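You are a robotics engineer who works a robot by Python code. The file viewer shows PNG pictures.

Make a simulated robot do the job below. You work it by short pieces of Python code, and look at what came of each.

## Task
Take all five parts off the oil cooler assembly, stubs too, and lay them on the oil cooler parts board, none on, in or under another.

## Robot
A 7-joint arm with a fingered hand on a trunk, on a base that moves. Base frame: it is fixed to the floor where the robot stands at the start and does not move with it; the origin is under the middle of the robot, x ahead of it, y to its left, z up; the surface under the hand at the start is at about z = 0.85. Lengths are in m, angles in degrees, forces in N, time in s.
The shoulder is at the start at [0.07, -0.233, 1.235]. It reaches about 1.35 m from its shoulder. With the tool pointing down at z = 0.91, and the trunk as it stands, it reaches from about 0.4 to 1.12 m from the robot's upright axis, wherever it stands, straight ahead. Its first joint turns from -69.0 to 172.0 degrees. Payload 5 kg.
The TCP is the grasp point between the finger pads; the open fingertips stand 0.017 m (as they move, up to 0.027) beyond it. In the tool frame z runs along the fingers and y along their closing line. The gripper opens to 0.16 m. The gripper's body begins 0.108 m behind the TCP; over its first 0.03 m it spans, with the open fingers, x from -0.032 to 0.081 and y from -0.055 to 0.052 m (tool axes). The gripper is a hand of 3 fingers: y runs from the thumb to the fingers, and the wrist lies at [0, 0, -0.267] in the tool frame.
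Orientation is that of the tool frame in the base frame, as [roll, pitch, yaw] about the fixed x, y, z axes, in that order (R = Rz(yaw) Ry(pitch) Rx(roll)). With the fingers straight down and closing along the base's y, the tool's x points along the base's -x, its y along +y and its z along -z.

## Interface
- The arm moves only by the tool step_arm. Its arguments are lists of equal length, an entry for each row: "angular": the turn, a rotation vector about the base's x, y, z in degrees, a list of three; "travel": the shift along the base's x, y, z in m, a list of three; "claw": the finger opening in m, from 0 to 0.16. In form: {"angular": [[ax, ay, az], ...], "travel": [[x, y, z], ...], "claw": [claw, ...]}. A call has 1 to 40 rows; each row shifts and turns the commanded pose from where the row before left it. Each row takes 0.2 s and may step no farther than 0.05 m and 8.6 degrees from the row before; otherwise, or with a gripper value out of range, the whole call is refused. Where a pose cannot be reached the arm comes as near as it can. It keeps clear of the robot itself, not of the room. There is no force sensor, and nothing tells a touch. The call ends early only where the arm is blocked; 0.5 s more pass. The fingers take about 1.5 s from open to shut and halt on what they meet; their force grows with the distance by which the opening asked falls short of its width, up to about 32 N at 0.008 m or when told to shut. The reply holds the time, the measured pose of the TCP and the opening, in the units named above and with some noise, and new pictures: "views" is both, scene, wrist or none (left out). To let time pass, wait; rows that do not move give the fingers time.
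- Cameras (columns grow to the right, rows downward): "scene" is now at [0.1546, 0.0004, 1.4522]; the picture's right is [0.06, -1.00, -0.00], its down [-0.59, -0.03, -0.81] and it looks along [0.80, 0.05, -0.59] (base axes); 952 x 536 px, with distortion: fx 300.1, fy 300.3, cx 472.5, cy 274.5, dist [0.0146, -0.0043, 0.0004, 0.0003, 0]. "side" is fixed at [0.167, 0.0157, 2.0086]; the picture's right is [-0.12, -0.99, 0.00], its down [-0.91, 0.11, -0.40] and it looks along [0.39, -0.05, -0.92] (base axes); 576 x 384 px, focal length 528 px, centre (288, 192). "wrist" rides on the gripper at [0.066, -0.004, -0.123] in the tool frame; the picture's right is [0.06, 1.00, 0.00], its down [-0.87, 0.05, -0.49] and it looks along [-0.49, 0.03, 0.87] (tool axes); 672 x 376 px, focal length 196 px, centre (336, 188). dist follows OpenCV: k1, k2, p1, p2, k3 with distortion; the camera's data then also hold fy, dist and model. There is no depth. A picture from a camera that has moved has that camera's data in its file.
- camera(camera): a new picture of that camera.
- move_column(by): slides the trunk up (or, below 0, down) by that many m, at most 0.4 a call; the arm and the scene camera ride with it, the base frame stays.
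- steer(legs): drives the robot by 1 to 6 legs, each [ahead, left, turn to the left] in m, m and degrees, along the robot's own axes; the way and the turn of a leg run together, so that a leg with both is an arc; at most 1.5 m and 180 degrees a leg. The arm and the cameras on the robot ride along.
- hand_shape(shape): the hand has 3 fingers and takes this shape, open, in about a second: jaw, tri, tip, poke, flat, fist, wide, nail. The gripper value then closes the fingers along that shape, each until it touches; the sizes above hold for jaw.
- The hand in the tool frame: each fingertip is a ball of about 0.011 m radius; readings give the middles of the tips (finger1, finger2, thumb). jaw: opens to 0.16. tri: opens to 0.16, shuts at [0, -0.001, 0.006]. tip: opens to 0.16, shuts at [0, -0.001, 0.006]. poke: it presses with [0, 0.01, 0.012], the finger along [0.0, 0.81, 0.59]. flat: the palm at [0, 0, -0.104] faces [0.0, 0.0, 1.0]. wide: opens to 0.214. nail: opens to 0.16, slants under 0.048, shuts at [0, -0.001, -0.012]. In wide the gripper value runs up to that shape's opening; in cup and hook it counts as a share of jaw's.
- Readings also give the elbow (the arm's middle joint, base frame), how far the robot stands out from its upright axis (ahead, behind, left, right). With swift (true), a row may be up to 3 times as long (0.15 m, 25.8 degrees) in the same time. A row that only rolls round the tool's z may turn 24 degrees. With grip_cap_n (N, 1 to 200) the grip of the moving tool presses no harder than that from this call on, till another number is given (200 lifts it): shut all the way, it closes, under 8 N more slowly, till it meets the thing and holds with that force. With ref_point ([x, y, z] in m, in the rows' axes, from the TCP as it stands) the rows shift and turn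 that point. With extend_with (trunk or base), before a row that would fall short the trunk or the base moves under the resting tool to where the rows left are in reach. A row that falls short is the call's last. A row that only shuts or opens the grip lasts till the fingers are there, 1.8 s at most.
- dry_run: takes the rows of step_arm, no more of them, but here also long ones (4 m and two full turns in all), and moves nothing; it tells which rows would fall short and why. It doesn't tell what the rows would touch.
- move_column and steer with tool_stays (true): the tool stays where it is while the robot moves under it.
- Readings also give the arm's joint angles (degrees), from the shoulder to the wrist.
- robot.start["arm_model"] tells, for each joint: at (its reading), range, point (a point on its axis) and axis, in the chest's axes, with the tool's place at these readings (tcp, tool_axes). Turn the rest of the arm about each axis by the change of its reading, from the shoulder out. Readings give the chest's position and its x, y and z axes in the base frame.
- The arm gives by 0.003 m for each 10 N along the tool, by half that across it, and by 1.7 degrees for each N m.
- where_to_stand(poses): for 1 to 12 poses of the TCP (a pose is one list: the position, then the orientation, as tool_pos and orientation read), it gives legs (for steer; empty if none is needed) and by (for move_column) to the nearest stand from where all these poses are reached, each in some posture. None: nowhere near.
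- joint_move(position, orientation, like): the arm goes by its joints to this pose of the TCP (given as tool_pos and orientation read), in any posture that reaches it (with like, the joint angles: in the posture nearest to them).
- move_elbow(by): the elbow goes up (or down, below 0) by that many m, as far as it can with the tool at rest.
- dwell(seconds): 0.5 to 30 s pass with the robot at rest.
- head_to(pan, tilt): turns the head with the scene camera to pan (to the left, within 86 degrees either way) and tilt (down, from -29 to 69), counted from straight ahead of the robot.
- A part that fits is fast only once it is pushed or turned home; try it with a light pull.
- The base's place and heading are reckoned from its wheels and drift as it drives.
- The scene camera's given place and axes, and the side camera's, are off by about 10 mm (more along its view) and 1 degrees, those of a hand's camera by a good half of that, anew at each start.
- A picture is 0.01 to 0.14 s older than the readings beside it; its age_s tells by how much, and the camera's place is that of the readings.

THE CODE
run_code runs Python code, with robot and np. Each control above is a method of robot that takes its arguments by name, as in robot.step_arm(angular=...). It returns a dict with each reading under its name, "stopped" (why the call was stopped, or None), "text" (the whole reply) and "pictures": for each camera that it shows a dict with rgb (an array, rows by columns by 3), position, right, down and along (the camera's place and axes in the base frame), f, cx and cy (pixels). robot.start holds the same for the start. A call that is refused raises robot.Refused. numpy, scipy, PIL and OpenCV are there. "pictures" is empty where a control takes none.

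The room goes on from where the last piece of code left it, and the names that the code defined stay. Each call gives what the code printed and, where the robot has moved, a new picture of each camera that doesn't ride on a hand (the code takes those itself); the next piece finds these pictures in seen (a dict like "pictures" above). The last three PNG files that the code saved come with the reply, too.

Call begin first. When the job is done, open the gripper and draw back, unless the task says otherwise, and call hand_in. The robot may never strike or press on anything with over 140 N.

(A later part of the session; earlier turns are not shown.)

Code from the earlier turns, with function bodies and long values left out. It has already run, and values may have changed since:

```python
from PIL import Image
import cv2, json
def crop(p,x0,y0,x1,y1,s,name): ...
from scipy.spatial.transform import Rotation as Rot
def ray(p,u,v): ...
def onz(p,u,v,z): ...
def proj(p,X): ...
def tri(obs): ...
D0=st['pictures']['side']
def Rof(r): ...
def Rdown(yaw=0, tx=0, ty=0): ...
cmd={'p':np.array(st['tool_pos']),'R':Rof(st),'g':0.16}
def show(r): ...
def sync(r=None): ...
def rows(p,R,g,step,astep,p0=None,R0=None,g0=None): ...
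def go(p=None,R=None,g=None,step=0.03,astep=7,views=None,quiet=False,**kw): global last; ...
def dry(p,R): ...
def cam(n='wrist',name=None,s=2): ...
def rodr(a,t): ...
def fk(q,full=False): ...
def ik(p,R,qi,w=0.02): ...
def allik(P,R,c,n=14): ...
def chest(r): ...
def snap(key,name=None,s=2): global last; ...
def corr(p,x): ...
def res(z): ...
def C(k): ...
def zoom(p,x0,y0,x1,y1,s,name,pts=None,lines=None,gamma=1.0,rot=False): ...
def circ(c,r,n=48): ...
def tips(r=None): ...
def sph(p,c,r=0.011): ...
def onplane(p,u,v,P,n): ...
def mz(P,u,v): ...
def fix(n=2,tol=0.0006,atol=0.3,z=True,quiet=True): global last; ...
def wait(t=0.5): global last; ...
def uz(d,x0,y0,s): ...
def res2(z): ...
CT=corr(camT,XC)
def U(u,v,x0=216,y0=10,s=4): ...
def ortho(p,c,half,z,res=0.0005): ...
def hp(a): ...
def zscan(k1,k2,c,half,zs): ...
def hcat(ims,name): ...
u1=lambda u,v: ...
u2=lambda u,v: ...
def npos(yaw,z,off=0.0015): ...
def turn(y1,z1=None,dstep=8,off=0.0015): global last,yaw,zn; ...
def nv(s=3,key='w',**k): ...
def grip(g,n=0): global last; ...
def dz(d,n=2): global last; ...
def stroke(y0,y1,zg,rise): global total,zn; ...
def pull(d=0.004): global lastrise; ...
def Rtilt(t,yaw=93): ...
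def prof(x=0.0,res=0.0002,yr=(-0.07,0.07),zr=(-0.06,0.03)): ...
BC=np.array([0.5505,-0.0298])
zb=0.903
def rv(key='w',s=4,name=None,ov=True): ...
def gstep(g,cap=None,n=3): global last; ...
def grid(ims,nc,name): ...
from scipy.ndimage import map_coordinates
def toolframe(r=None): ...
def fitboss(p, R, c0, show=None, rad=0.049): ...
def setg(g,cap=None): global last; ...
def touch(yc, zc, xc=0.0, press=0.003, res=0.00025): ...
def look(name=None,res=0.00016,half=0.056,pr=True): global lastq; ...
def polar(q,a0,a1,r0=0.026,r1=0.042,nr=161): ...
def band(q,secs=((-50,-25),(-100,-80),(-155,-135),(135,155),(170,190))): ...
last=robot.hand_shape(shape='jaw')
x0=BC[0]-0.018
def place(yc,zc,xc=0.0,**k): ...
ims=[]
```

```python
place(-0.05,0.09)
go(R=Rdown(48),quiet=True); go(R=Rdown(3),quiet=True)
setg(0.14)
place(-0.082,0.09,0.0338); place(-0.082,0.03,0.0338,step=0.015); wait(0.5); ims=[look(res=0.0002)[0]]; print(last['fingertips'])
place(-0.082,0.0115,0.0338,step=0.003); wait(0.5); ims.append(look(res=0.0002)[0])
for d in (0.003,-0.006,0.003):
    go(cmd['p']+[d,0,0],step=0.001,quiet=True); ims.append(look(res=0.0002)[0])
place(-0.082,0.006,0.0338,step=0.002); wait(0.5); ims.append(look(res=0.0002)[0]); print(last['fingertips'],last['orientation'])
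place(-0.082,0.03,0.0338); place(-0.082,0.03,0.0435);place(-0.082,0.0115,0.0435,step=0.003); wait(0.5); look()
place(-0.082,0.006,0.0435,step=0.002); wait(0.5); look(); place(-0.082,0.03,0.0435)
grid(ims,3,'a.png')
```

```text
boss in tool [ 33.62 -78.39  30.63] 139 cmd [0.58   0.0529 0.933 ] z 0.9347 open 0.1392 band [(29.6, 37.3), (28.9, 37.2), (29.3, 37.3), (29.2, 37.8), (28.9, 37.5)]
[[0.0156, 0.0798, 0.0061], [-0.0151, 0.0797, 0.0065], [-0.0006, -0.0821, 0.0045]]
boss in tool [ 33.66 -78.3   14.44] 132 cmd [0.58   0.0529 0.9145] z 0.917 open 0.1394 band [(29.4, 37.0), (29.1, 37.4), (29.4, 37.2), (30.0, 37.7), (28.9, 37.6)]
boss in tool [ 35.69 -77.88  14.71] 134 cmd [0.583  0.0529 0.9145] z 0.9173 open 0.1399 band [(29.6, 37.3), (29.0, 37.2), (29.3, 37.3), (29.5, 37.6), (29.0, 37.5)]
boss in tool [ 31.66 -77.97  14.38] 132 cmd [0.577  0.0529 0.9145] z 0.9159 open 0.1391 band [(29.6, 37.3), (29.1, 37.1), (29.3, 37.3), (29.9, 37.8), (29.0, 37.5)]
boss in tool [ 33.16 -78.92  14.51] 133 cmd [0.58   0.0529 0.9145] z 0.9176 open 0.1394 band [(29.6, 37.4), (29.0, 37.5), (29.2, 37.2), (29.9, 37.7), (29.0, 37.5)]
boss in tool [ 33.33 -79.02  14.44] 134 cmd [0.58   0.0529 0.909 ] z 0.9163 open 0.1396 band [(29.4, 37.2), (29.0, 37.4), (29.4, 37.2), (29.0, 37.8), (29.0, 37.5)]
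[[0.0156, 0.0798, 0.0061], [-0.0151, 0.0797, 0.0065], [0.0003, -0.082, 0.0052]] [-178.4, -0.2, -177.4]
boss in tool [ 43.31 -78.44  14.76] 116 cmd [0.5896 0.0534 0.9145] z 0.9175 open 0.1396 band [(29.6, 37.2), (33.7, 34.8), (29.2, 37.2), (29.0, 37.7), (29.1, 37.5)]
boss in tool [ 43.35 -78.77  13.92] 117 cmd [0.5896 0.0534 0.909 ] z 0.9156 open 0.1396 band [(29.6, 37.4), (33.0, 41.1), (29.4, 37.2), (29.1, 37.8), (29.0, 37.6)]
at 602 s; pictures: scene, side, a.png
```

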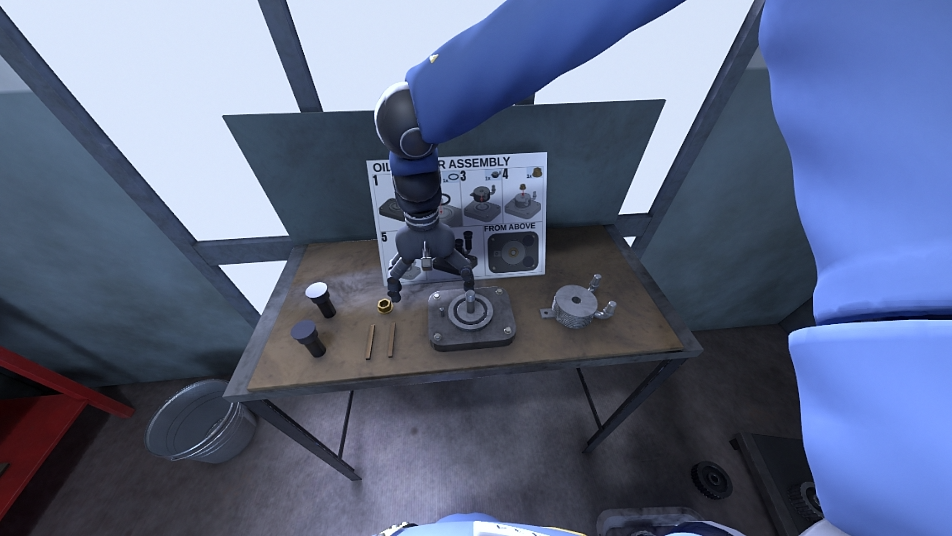

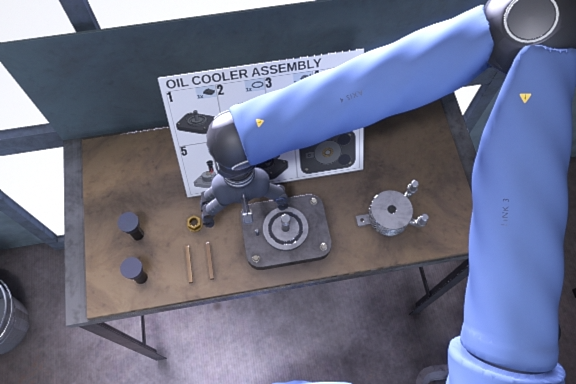

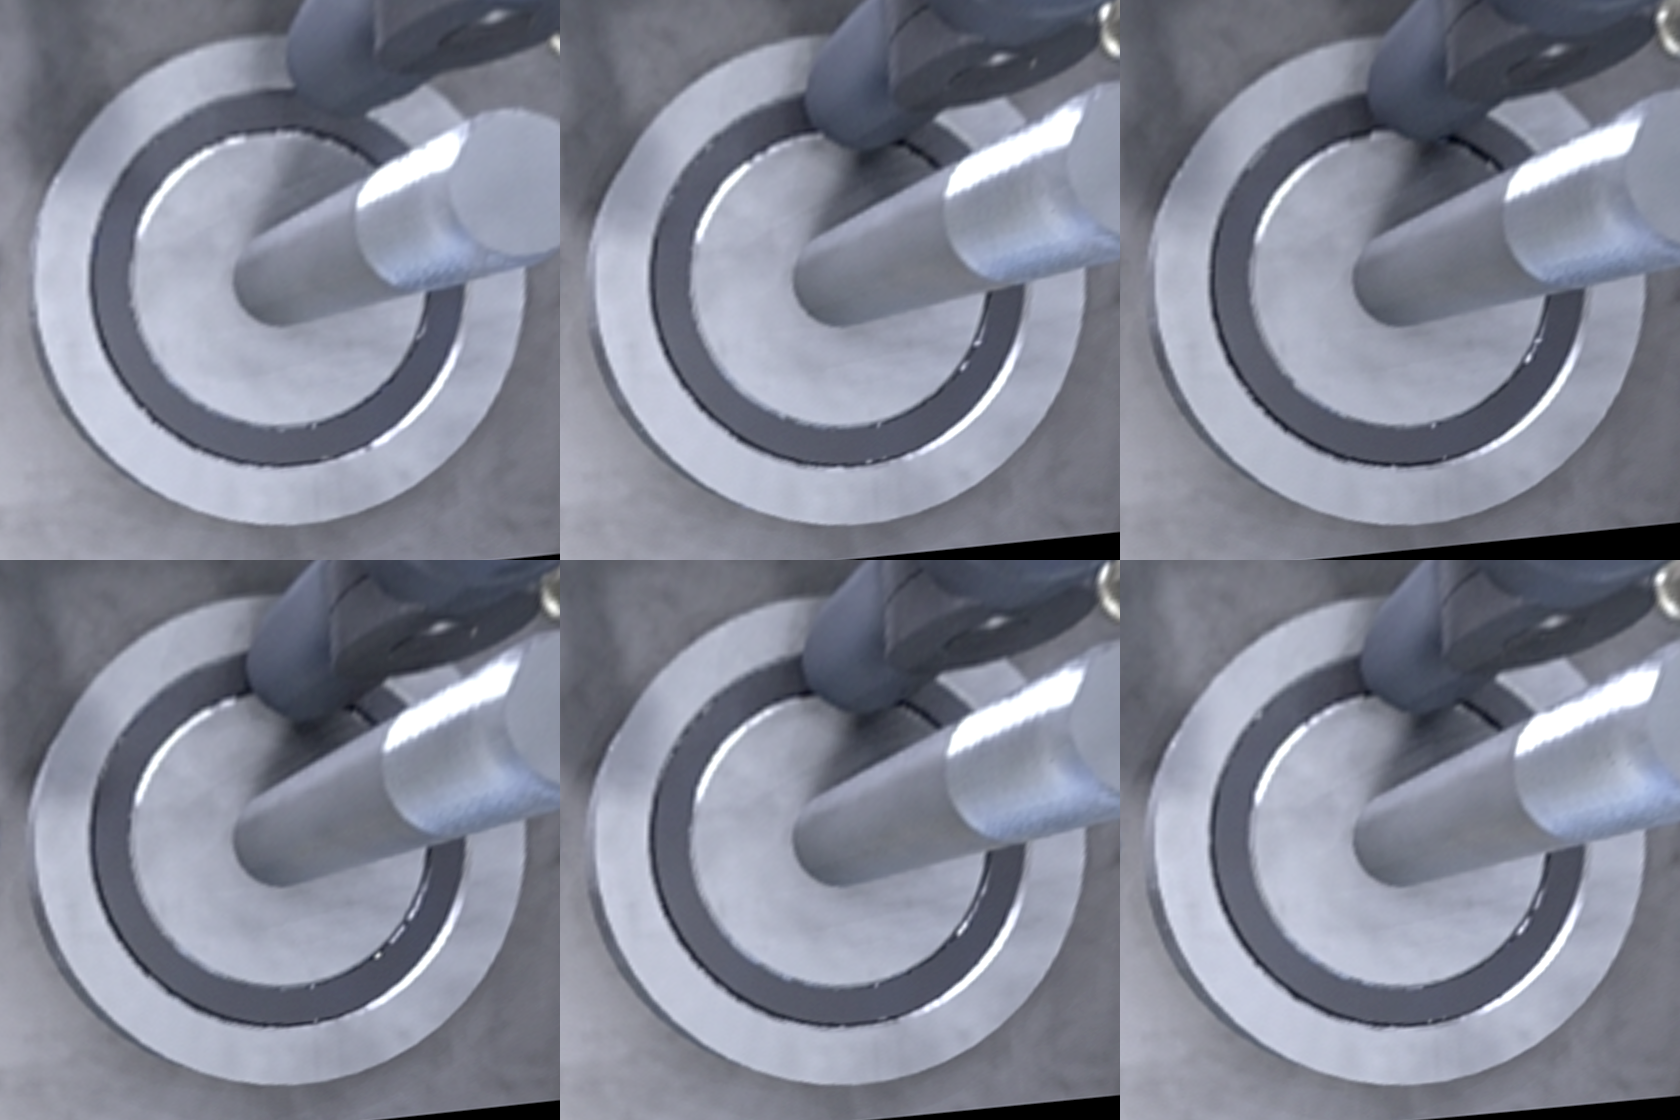

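```python
place(-0.082,0.09,0.0435); place(0,0.09); go(R=Rdown(48),quiet=True); go(R=Rdown(93),quiet=True)
last=robot.hand_shape(shape='nail'); setg(0.058)
def centre(yc,xc,zc,n=2):
    # put the boss centre at tool (xc,yc) by the picture
    for i in range(n):
        wait(0.5); im,c=look(pr=False); e=np.array([c[0]-xc,c[1]-yc,0]); 
        if np.linalg.norm(e)<0.0004: break
        d=cmd['R'].apply(e); d[2]=0; go(cmd['p']+d,quiet=True)
    return c
place(-0.002,0.016,step=0.015); print(centre(-0.002,0,0))
dz(zb+0.0015-cmd['p'][2],5); wait(0.5); ims=[look(res=0.0002)[0]]; print(last['fingertips'])
setg(0.0,5); wait(0.5); ims.append(look(res=0.0002)[0]); print(last['fingertips'])
wait(1.0); look()
dz(0.008,1); wait(0.5); ims.append(look(res=0.0002)[0]); print(last['fingertips'])
dz(0.008,1); wait(0.5); ims.append(look(res=0.0002)[0]); print(last['fingertips'])
grid(ims,2,'a.png')
```

```text
[-0.0008 -0.0021  0.0172]
boss in tool [ 0.69 -1.24  6.52] 94 cmd [ 0.5478 -0.0291  0.9045] z 0.9097 open 0.0572 band [(30.1, 38.2), (30.1, 37.9), (29.1, 37.5), (29.4, 36.7), (30.4, 37.1)]
[[0.015, 0.04, -0.0041], [-0.0153, 0.04, -0.0045], [-0.0006, -0.0392, -0.0057]]
boss in tool [ 0.52 -0.87  3.36] 76 cmd [ 0.5478 -0.0291  0.9045] z 0.9053 open 0.0071 band [(30.4, 38.4), (29.8, 37.8), (33.7, 37.5), (26.0, 40.9), (26.4, 40.6)]
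[[0.0151, 0.0112, -0.0108], [-0.0156, 0.0097, -0.0109], [-0.0001, -0.0202, -0.0124]]
boss in tool [ 0.52 -0.88  3.35] 75 cmd [ 0.5478 -0.0291  0.9045] z 0.9053 open 0.0071 band [(30.4, 38.3), (29.9, 37.8), (33.7, 37.5), (26.0, 40.9), (26.5, 40.6)]
boss in tool [ 0.25 -0.94 10.62] 71 cmd [ 0.5478 -0.0291  0.9125] z 0.9132 open 0.0068 band [(30.2, 38.4), (30.0, 37.8), (29.0, 37.4), (29.7, 35.4), (28.1, 41.0)]
[[0.0152, 0.0119, -0.0113], [-0.0156, 0.0097, -0.0109], [-0.0001, -0.0202, -0.0124]]
boss in tool [ 0.25 -0.83 18.57] 70 cmd [ 0.5478 -0.0291  0.9205] z 0.9218 open 0.0066 band [(30.1, 38.3), (29.8, 37.8), (29.0, 37.5), (28.9, 37.0), (30.1, 42.0)]
[[0.0152, 0.0119, -0.0113], [-0.0156, 0.0097, -0.0109], [-0.0001, -0.0202, -0.0124]]
at 622 s; pictures: scene, side, a.png
```

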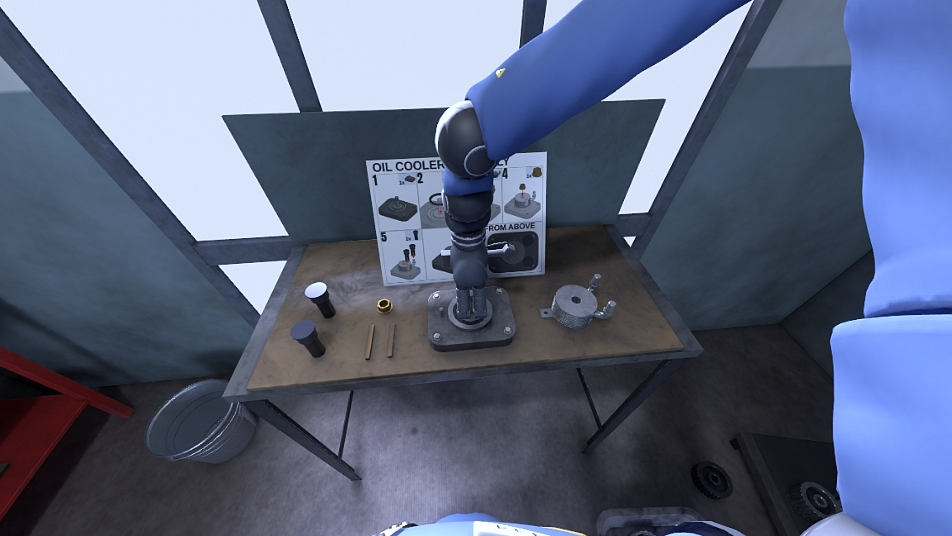

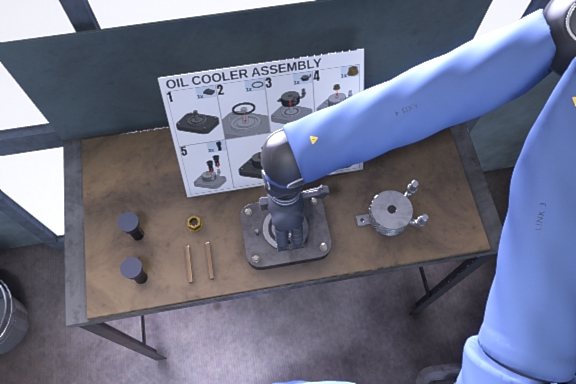

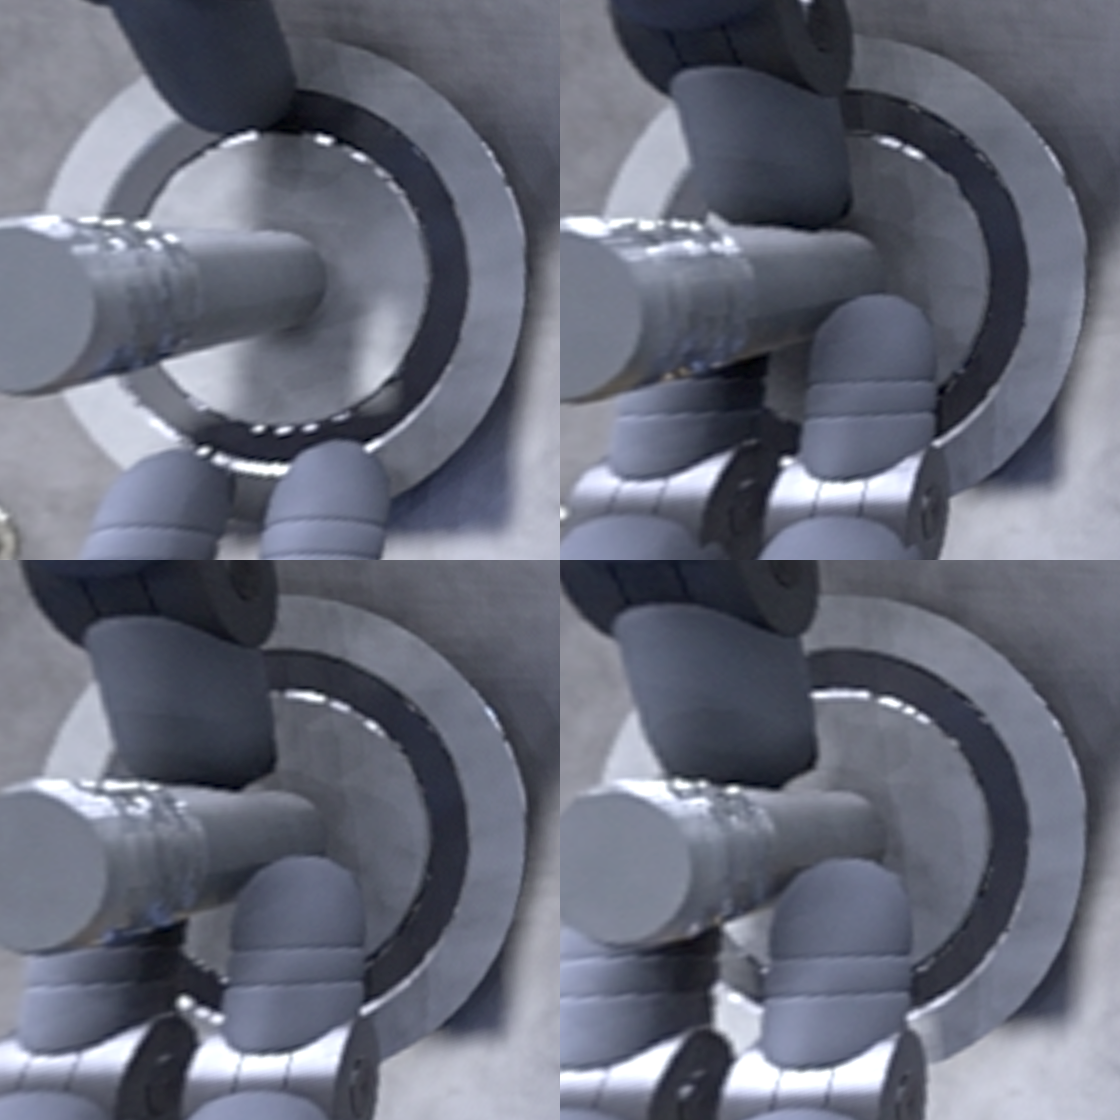

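```python
setg(0.07,200); place(-0.002,0.03); last=robot.hand_shape(shape='jaw'); setg(0.075)
def depth(x,y):
    im,c=look(res=0.0002,pr=False); n=Rof(last).inv().apply([0,0,1]); z=c[2]-(n[0]*(x-c[0])+n[1]*(y-c[1]))/n[2]
    return round(z*1000,2),round(np.hypot(x-c[0],y-c[1])*1000,1),im
ims=[]
for rr in (0.043,0.0355,0.033,0.026):
    place(-0.0575+rr,0.028); centre(-0.0575+rr,0,0); out=[]
    for zc in (0.014,0.011,0.008,0.005):
        dz(zb+zc-cmd['p'][2],3); wait(0.5); d,r_,im=depth(0,-0.0575); out.append((d,r_,last['tool_pos'][2]))
    ims.append(im); print(rr,out,last['fingertips'][2],band(lastq)); dz(zb+0.028-cmd['p'][2],4)
grid(ims,2,'a.png')
```

```text
0.043 [(np.float64(16.36), np.float64(43.3), 0.9191), (np.float64(16.52), np.float64(43.7), 0.9184), (np.float64(16.29), np.float64(43.1), 0.9174), (np.float64(16.8), np.float64(43.4), 0.9184)] [0.0003, -0.0497, 0.0046] [(29.9, 38.2), (29.9, 37.7), (29.0, 37.3), (31.3, 37.2), (31.0, 37.2)]
0.0355 [(np.float64(16.18), np.float64(35.7), 0.9182), (np.float64(16.24), np.float64(36.4), 0.9191), (np.float64(16.02), np.float64(36.6), 0.9172), (np.float64(16.51), np.float64(36.5), 0.917)] [0.0002, -0.049, 0.0055] [(29.9, 38.4), (29.8, 37.7), (29.1, 37.5), (29.3, 37.3), (31.5, 37.2)]
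0.033 [(np.float64(16.6), np.float64(33.0), 0.9201), (np.float64(16.09), np.float64(33.2), 0.9181), (np.float64(15.97), np.float64(34.5), 0.9178), (np.float64(16.26), np.float64(34.0), 0.9171)] [0.0002, -0.049, 0.0046] [(30.0, 38.3), (29.6, 37.6), (29.1, 37.5), (29.4, 37.2), (29.0, 37.2)]
0.026 [(np.float64(17.19), np.float64(27.0), 0.92), (np.float64(16.48), np.float64(27.6), 0.9192), (np.float64(16.2), np.float64(29.5), 0.9177), (np.float64(16.32), np.float64(29.7), 0.9169)] [-0.0005, -0.0497, 0.0048] [(30.0, 38.3), (29.6, 37.7), (30.7, 37.5), (29.1, 37.2), (30.5, 37.3)]
at 670 s; pictures: scene, side, a.png
```

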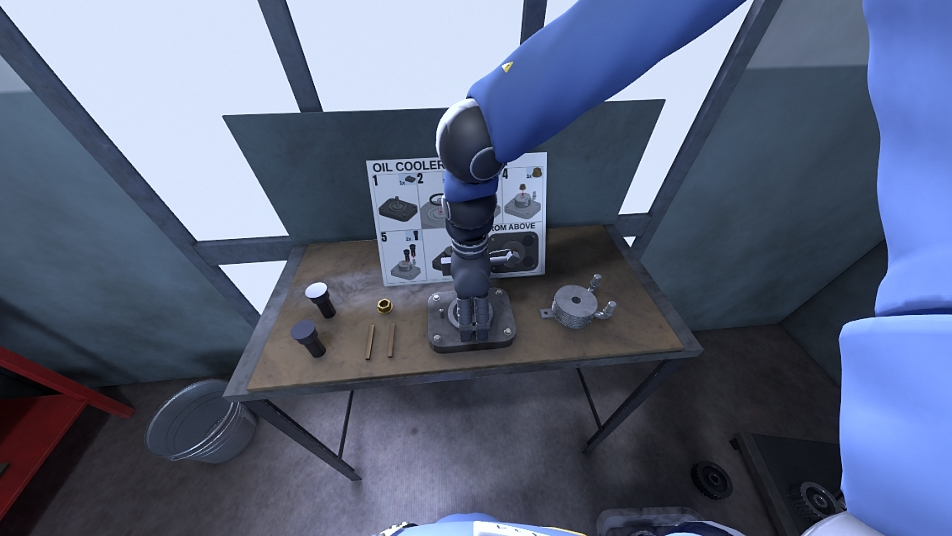

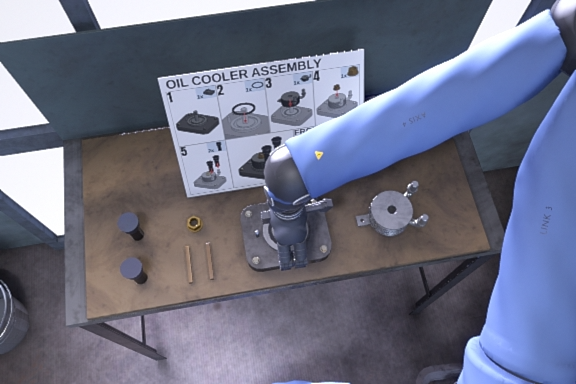

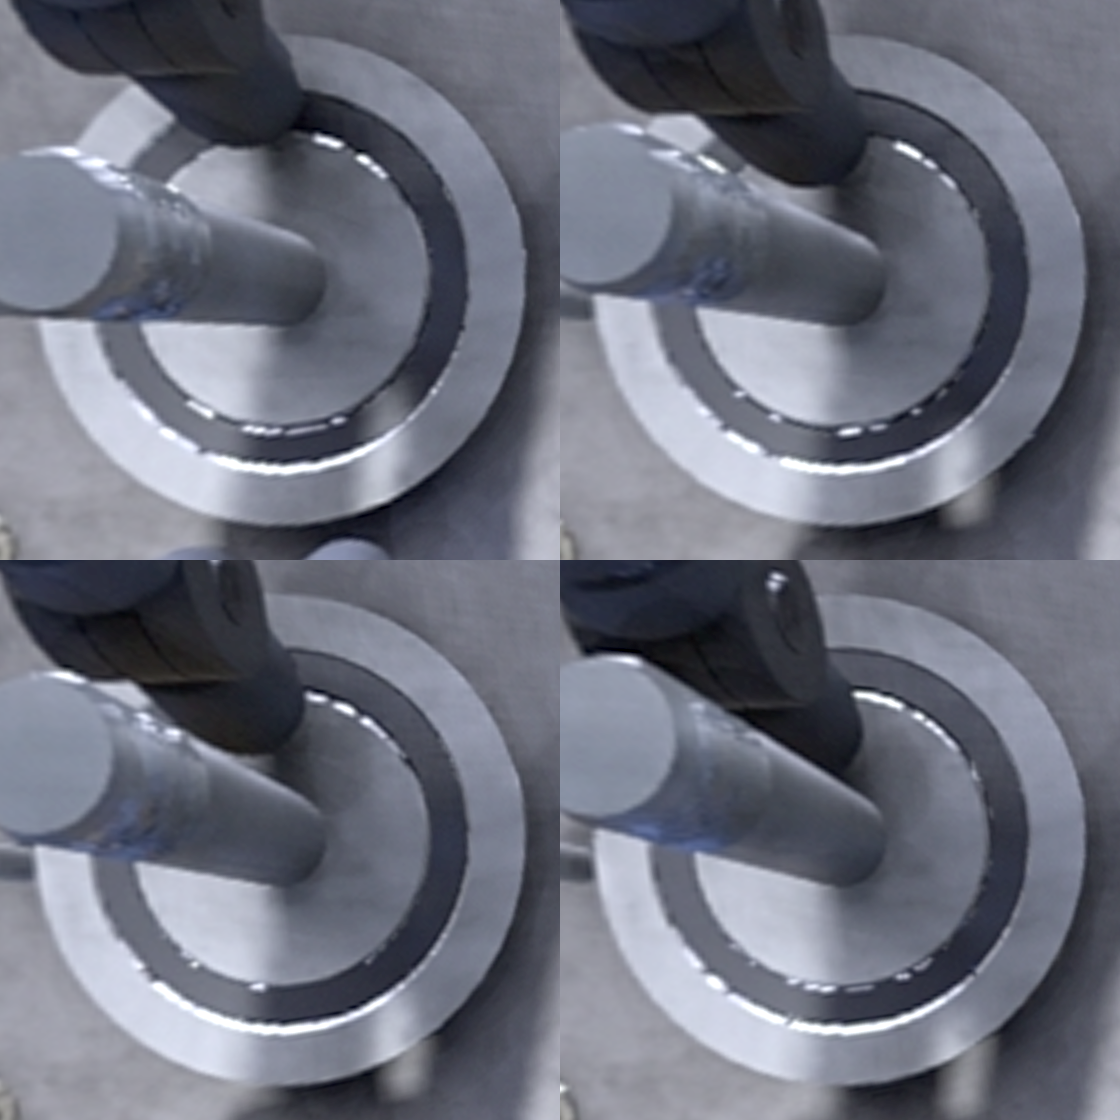

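```python
def Rr(yaw=93,roll=15,pitch=0):
    # roll>0 lowers the +x side of the hand, pitch>0 lowers the finger (+y) side
    return Rdown(yaw)*Rot.from_euler('x',pitch,degrees=True)*Rot.from_euler('y',-roll,degrees=True)
print(Rr().apply([1,0,0]),Rr(93,0,5).apply([0,1,0]))
def put(K,rel,R=None,**k):
    # put tool point K at boss centre + rel (base axes)
    R=cmd['R'] if R is None else R
    go(np.r_[BC,zb]+np.array(rel)-R.apply(K),R,quiet=True,**k)
def relK(K,res=0.0002):
    im,c=look(res=res,pr=False); return Rof(last).apply(np.array(K)-c),im
def u(deg): return np.array([np.cos(np.radians(deg)),np.sin(np.radians(deg)),0])
place(-0.006,0.04); setg(0.045)
K1=np.array([0.021,0.0325,0.0175]); ang=183
put(K1,0.042*u(ang)+[0,0,0.015],Rr(93,15)); wait(0.5); v,im=relK(K1); print(v*1000); im.save('a.png')
zoom(cam('scene'),420,240,540,350,8,'b.png',gamma=0.7)
```

```text
[ 0.0506 -0.9646 -0.2588] [-0.9948 -0.0521 -0.0872]
[-35.1603  -2.7964  16.46  ]
at 677 s; pictures: scene, side, a.png, b.png
```

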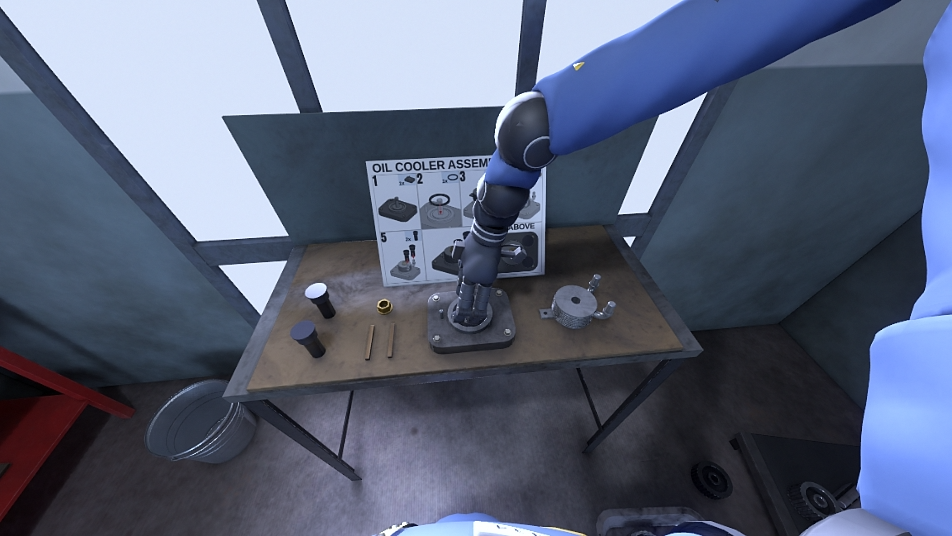

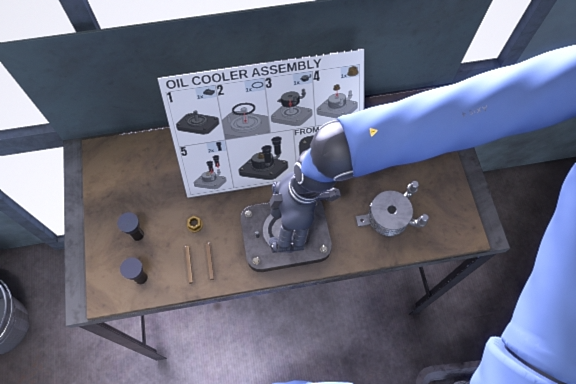

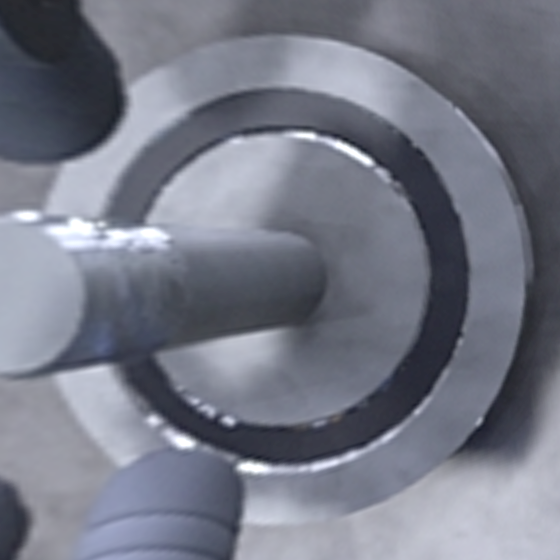

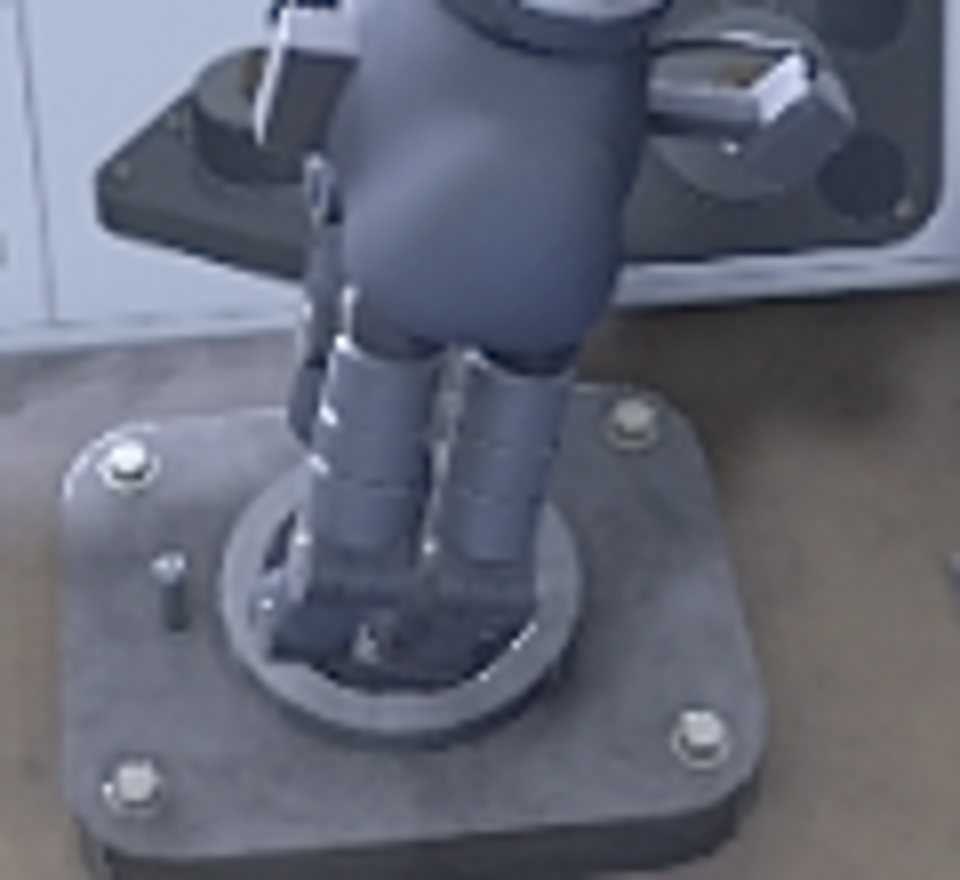

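```python
D=cam('side')
def shift(a,b,box):
    x0,y0,x1,y1=box; g=lambda p:cv2.cvtColor(p['rgb'],cv2.COLOR_RGB2GRAY).astype(np.float32)
    M=np.array([[1,0,x0],[0,1,y0]],np.float32)
    try:
        cc,M=cv2.findTransformECC(g(a)[y0:y1,x0:x1].copy(),g(b),M,cv2.MOTION_TRANSLATION); return (M[:,2]-[x0,y0]).round(2),round(cc,2)
    except Exception as e: return None
BOX=dict(sheet=(165,70,260,130),rails=(180,238,220,286),boardL=(72,300,110,330),tableL=(58,310,80,332),bolt=(244,248,268,272),back=(40,100,110,160))
for n,b in BOX.items(): print(n,shift(D0,D,b))
hcat([zoom(D0,50,190,350,340,2.5,None),zoom(D,50,190,350,340,2.5,None)],'a.png')
im,c=look(); P,R=toolframe(); print(P+R.apply(c)); print(last['robot x, y, heading'])
```

```text
sheet (array([-0.02,  0.3 ]), 0.99)
rails (array([-0.11,  0.39]), 0.96)
boardL (array([0.15, 0.1 ]), 1.0)
tableL (array([-0.05,  0.04]), 1.0)
bolt (array([0.31, 2.21]), 0.97)
back (array([ 0.06, -0.02]), 1.0)
boss in tool [24.21 -2.69 33.8 ] 105 cmd [ 0.5402 -0.0146  0.9403] z 0.9422 open 0.0448 band [(30.1, 38.5), (29.8, 37.8), (29.1, 37.5), (30.2, 36.5), (29.0, 37.2)]
[ 0.5455 -0.0284  0.9033]
[0.0008, 0.0002, -0.1]
at 677 s; pictures: a.png
```

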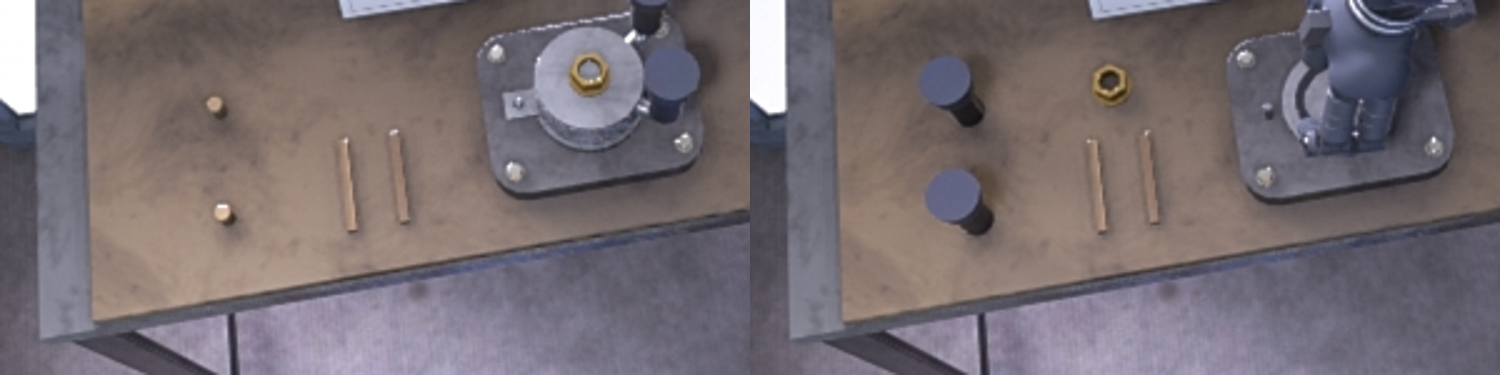

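```python
BC=np.array([0.5450,-0.0288])
put(K1,0.042*u(ang)+[0,0,0.012]); wait(0.5); v,im=relK(K1); print(v*1000)
def drag(K,ang,r0,r1,pre,step=0.0005,name='a.png'):
    put(K,r0*u(ang)+[0,0,0.008]); wait(0.5); v,im=relK(K); e=r0*u(ang)+[0,0,0.008]-v
    go(cmd['p']+e,quiet=True); dz(-0.008-pre,4); wait(0.5); out=[];ims=[]
    n=int(round(abs(r0-r1)/step))
    for i in range(n+1):
        v,im=relK(K,0.0003); out.append((round(float(np.hypot(*v[:2]))*1000,2),round(float(v[2])*1000,2))); ims.append(im)
        if i<n: go(cmd['p']+(r1-r0)/n*u(ang),quiet=True)
    print(out); grid(ims[::max(1,len(ims)//6)][:6],3,name)
drag(K1,183,0.042,0.032,0.003)
print(last['fingertips'])
```

```text
[-41.0352  -2.2989  13.4096]
[(42.97, -0.91), (42.82, -0.2), (41.97, -0.14), (41.31, -0.14), (41.25, -0.22), (40.66, -1.02), (40.8, -0.16), (40.29, -0.05), (39.88, 0.02), (38.96, -0.08), (38.06, -2.27), (38.08, -2.16), (37.44, -2.14), (37.53, -2.15), (37.11, -2.11), (37.22, -2.17), (36.92, -2.05), (36.92, -1.91), (37.01, -1.84), (37.28, -2.17), (36.56, -1.92)]
[[0.0152, 0.0335, 0.0063], [-0.0149, 0.0337, 0.0058], [0.0002, -0.034, 0.0048]]
at 693 s; pictures: scene, side, a.png
```

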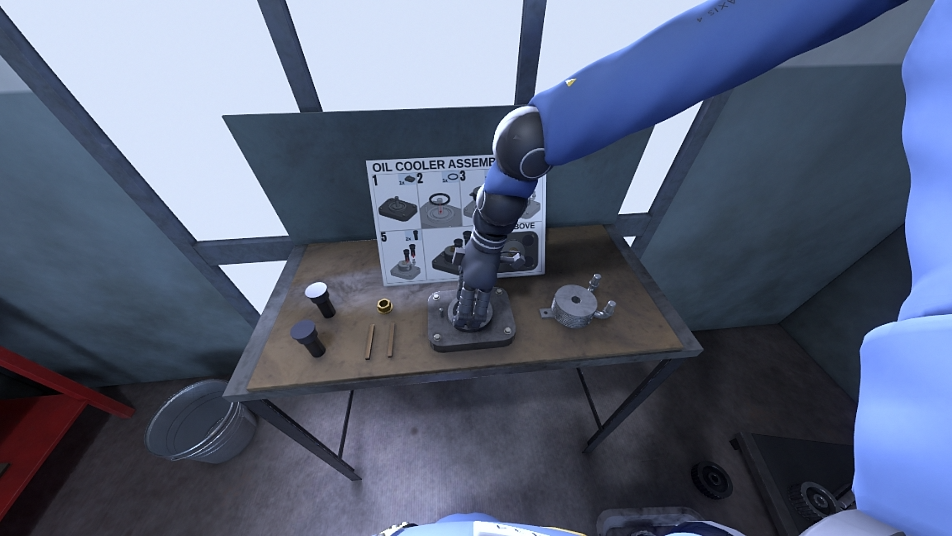

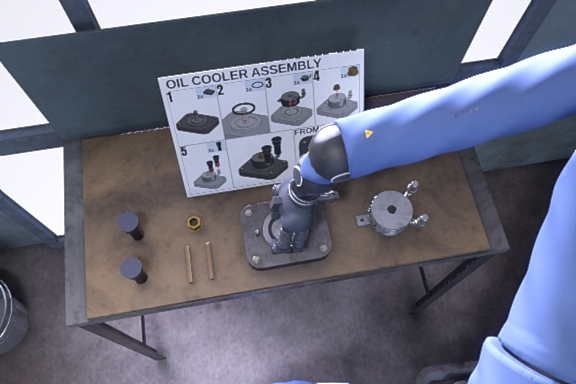

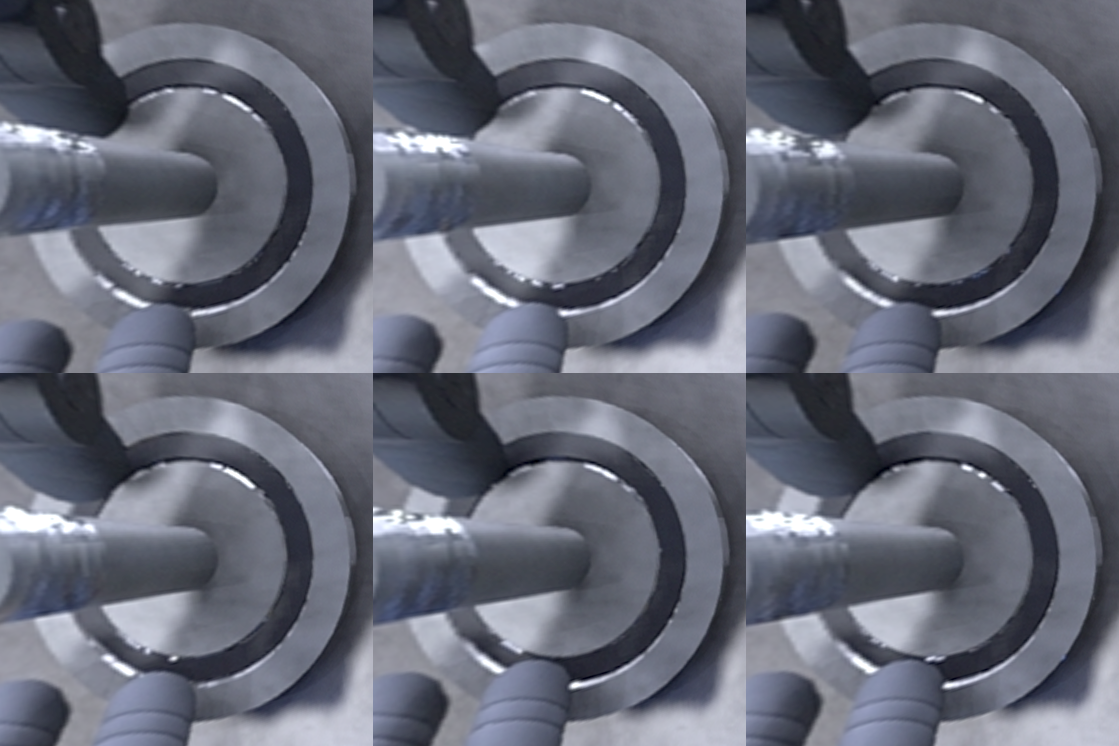

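```python
P,R=toolframe(); im,c=look(); print('boss',P+R.apply(c), 'cmd-meas',(cmd['p']-P)*1000)
ims=[]
for i in range(9):
    dz(0.001,1); v,im=relK(K1,0.00025); ims.append(im); print(round(float(np.hypot(*v[:2]))*1000,2),round(float(v[2])*1000,2),band(lastq),last['fingertips'][0])
grid(ims,3,'a.png')
```

```text
boss in tool [19.63 -5.76 16.13] 89 cmd [ 0.5437 -0.0134  0.9208] z 0.9226 open 0.0451 band [(30.2, 38.4), (30.0, 38.0), (29.0, 37.3), (30.3, 37.1), (29.1, 37.0)]
boss [ 0.5492 -0.0295  0.902 ] cmd-meas [ 0.873   1.4629 -1.7541]
38.55 -2.25 [(30.1, 38.3), (30.0, 37.9), (29.0, 37.4), (29.4, 36.8), (29.0, 36.8)] [0.0146, 0.032, 0.0064]
33.62 -2.09 [(33.9, 42.0), (30.4, 38.6), (26.2, 34.0), (33.6, 35.9), (33.8, 39.1)] [0.0151, 0.0321, 0.0065]
38.45 -0.32 [(30.0, 38.4), (30.0, 37.8), (29.0, 37.5), (29.1, 36.9), (29.2, 37.0)] [0.0147, 0.0329, 0.0059]
38.25 0.56 [(30.0, 38.5), (30.0, 37.8), (29.2, 37.5), (29.4, 36.7), (29.1, 36.5)] [0.0147, 0.0329, 0.0059]
33.32 7.58 [(33.6, 34.4), (30.8, 39.1), (26.0, 35.0), (27.5, 34.0), (26.0, 34.3)] [0.0147, 0.0329, 0.0059]
38.25 2.47 [(30.0, 38.4), (30.1, 37.8), (28.9, 37.4), (29.1, 36.8), (29.4, 36.7)] [0.0147, 0.0329, 0.0059]
34.56 5.67 [(33.9, 35.8), (31.2, 39.1), (26.4, 34.8), (27.0, 34.0), (26.0, 34.1)] [0.0147, 0.0329, 0.0059]
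32.9 8.46 [(33.9, 41.1), (28.9, 37.5), (32.2, 34.0), (27.6, 34.8), (33.9, 36.2)] [0.0147, 0.0329, 0.0059]
33.18 6.27 [(33.0, 40.8), (27.3, 35.1), (33.2, 34.4), (27.4, 34.3), (33.6, 34.9)] [0.0147, 0.0329, 0.0059]
at 703 s; pictures: scene, side, a.png
```

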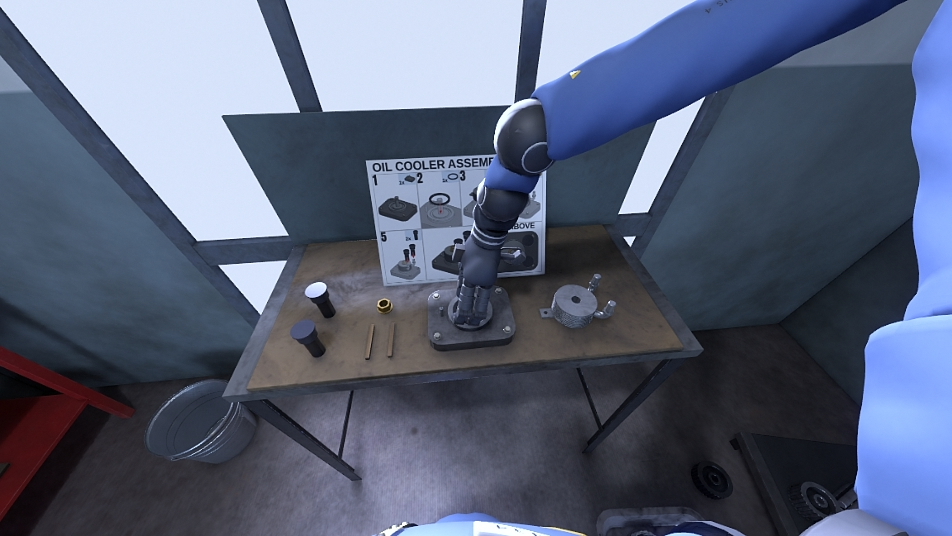

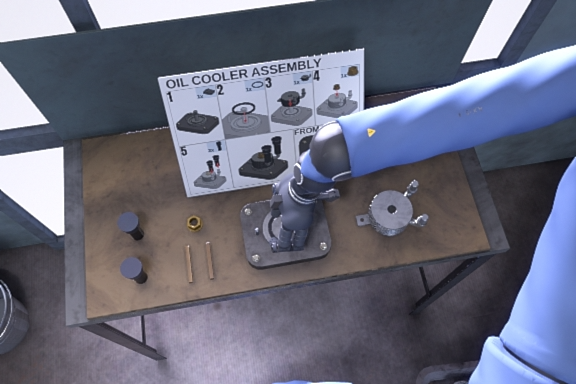

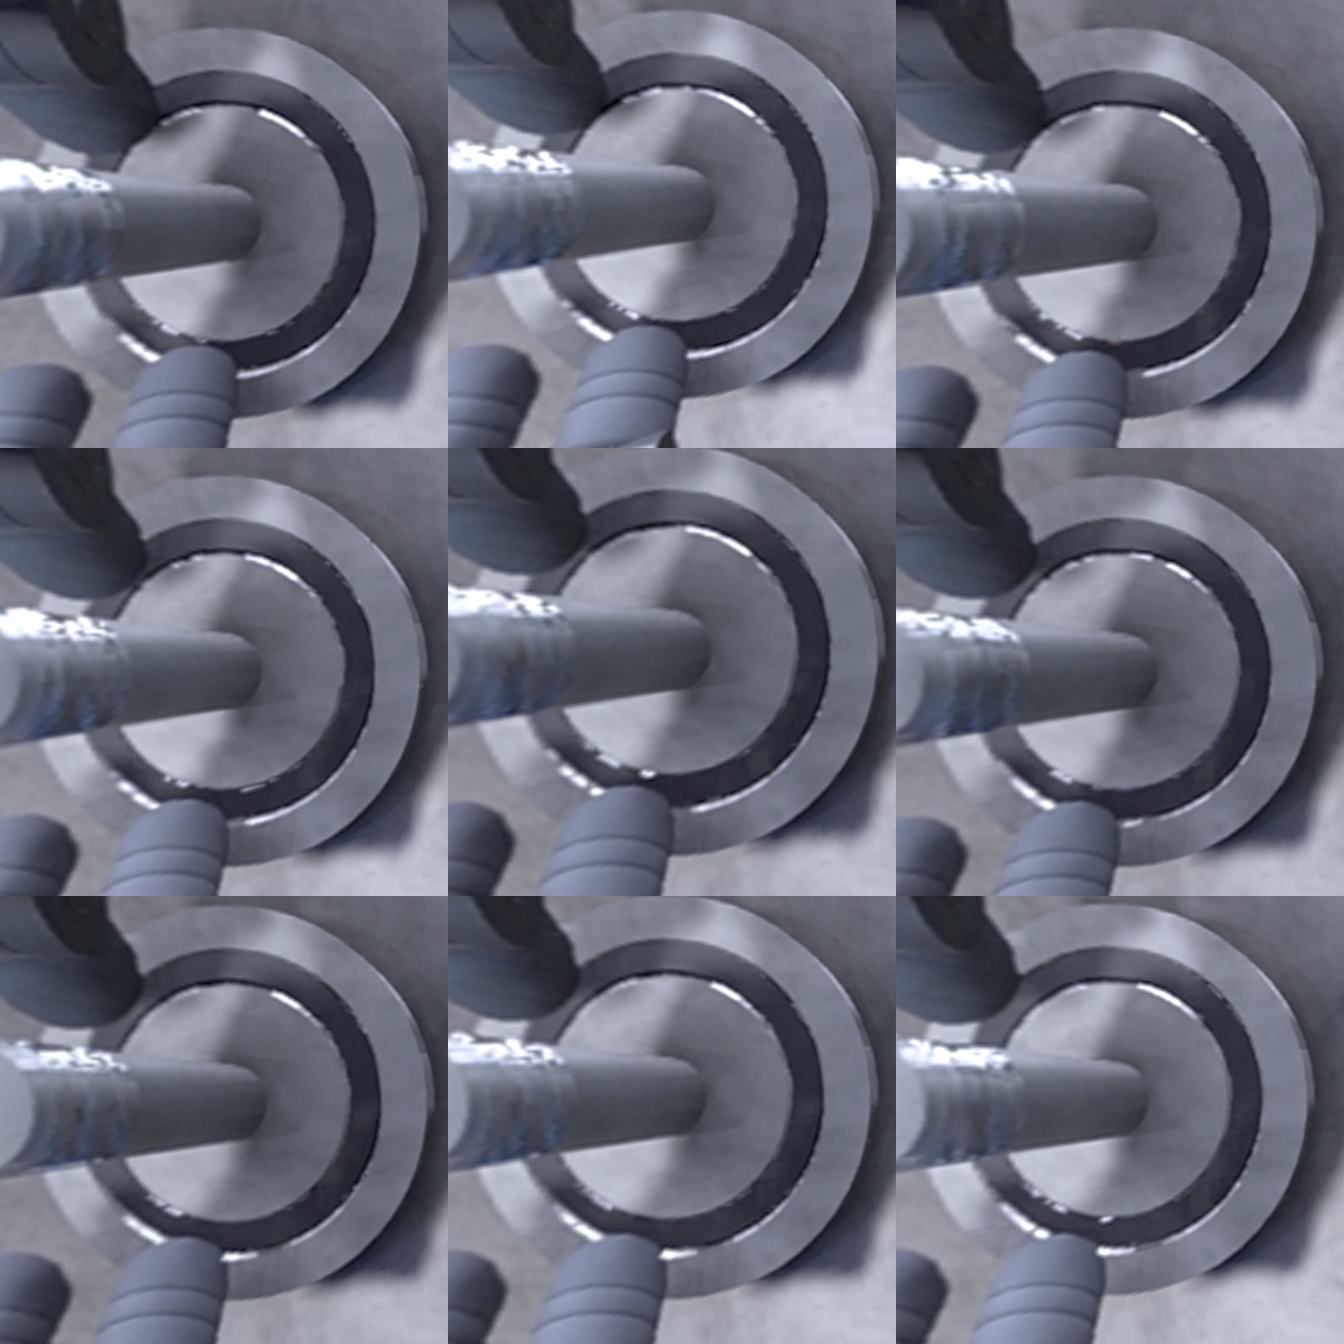

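```python
BC=np.array([0.5495,-0.0295])
def look(name=None,res=0.00016,half=0.056,pr=True):
    global lastq,BC
    p=snap('w'); P,R=toolframe(); best=None
    for d in ([0,0,0],[0.003,0,0],[-0.003,0,0],[0,0.003,0],[0,-0.003,0]):
        c,n=fitboss(p,R,R.inv().apply(np.r_[BC,zb]+d-P))
        if abs((P+R.apply(c))[2]-zb)>0.003: n=n//3
        if best is None or n>best[1]: best=(c,n)
        if best[1]>100: break
    c,n=best
    if n>70: BC=0.5*BC+0.5*(P+R.apply(c))[:2]
    q=dict(CT); q['rgb']=p['rgb']; q['position']=R.apply(CT['position']-c)
    for k in('right','down','along'): q[k]=R.apply(CT[k])
    lastq=q
    a=ortho(q,(0,0),half,0,res); a=(255*np.clip(a/220.,0,1)**0.75).astype(np.uint8); im=Image.fromarray(a)
    if pr: print('boss in tool',(c*1000).round(2),n,'BC',BC,'cmd',cmd['p'].round(4),'z',P[2],'open',last['opening'])
    if name: im.save(name)
    return im,c
def rz(v): return (round(float(np.hypot(*v[:2]))*1000,1),round(float(np.degrees(np.arctan2(v[1],v[0])))%360),round(float(v[2])*1000,2))
def above(K,ang,r0,h=0.008):
    put(K,r0*u(ang)+[0,0,h]); wait(0.5); v,im=relK(K); go(cmd['p']+r0*u(ang)+[0,0,h]-v,quiet=True)
above(K1,183,0.041); dz(-0.012,4); wait(0.5)
for i in range(12):
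    v,im=relK(K1); print(rz(v),end=' ')
    if v[2]<-0.0015 and np.hypot(*v[:2])<0.0376: break
    go(cmd['p']-0.0006*u(183),quiet=True)
print(); ims=[]
for i in range(9):
    go(cmd['p']-0.0005*u(183)+[0,0,0.001],quiet=True); v,im=relK(K1,0.00025); ims.append(im); print(rz(v),BC)
grid(ims,3,'a.png')
```

```text
(41.1, 183, -1.02) (40.6, 183, -0.21) (40.4, 183, -0.35) (39.8, 183, -0.3) (39.3, 183, -0.31) (39.0, 183, -0.2) (38.8, 184, -0.11) (36.9, 184, -1.45) (37.4, 184, -2.35) 
(37.3, 184, -1.75) [ 0.5514 -0.0285]
(37.0, 184, -1.85) [ 0.5518 -0.0288]
(37.5, 184, -0.91) [ 0.5525 -0.0286]
(37.3, 184, 0.01) [ 0.5526 -0.0283]
(37.0, 184, 1.17) [ 0.5536 -0.0283]
(37.3, 184, 2.39) [ 0.5544 -0.0283]
(37.4, 184, 2.37) [ 0.555  -0.0283]
(37.1, 184, 4.7) [ 0.5555 -0.0286]
(36.9, 184, 5.61) [ 0.5559 -0.0289]
at 720 s; pictures: scene, side, a.png
```

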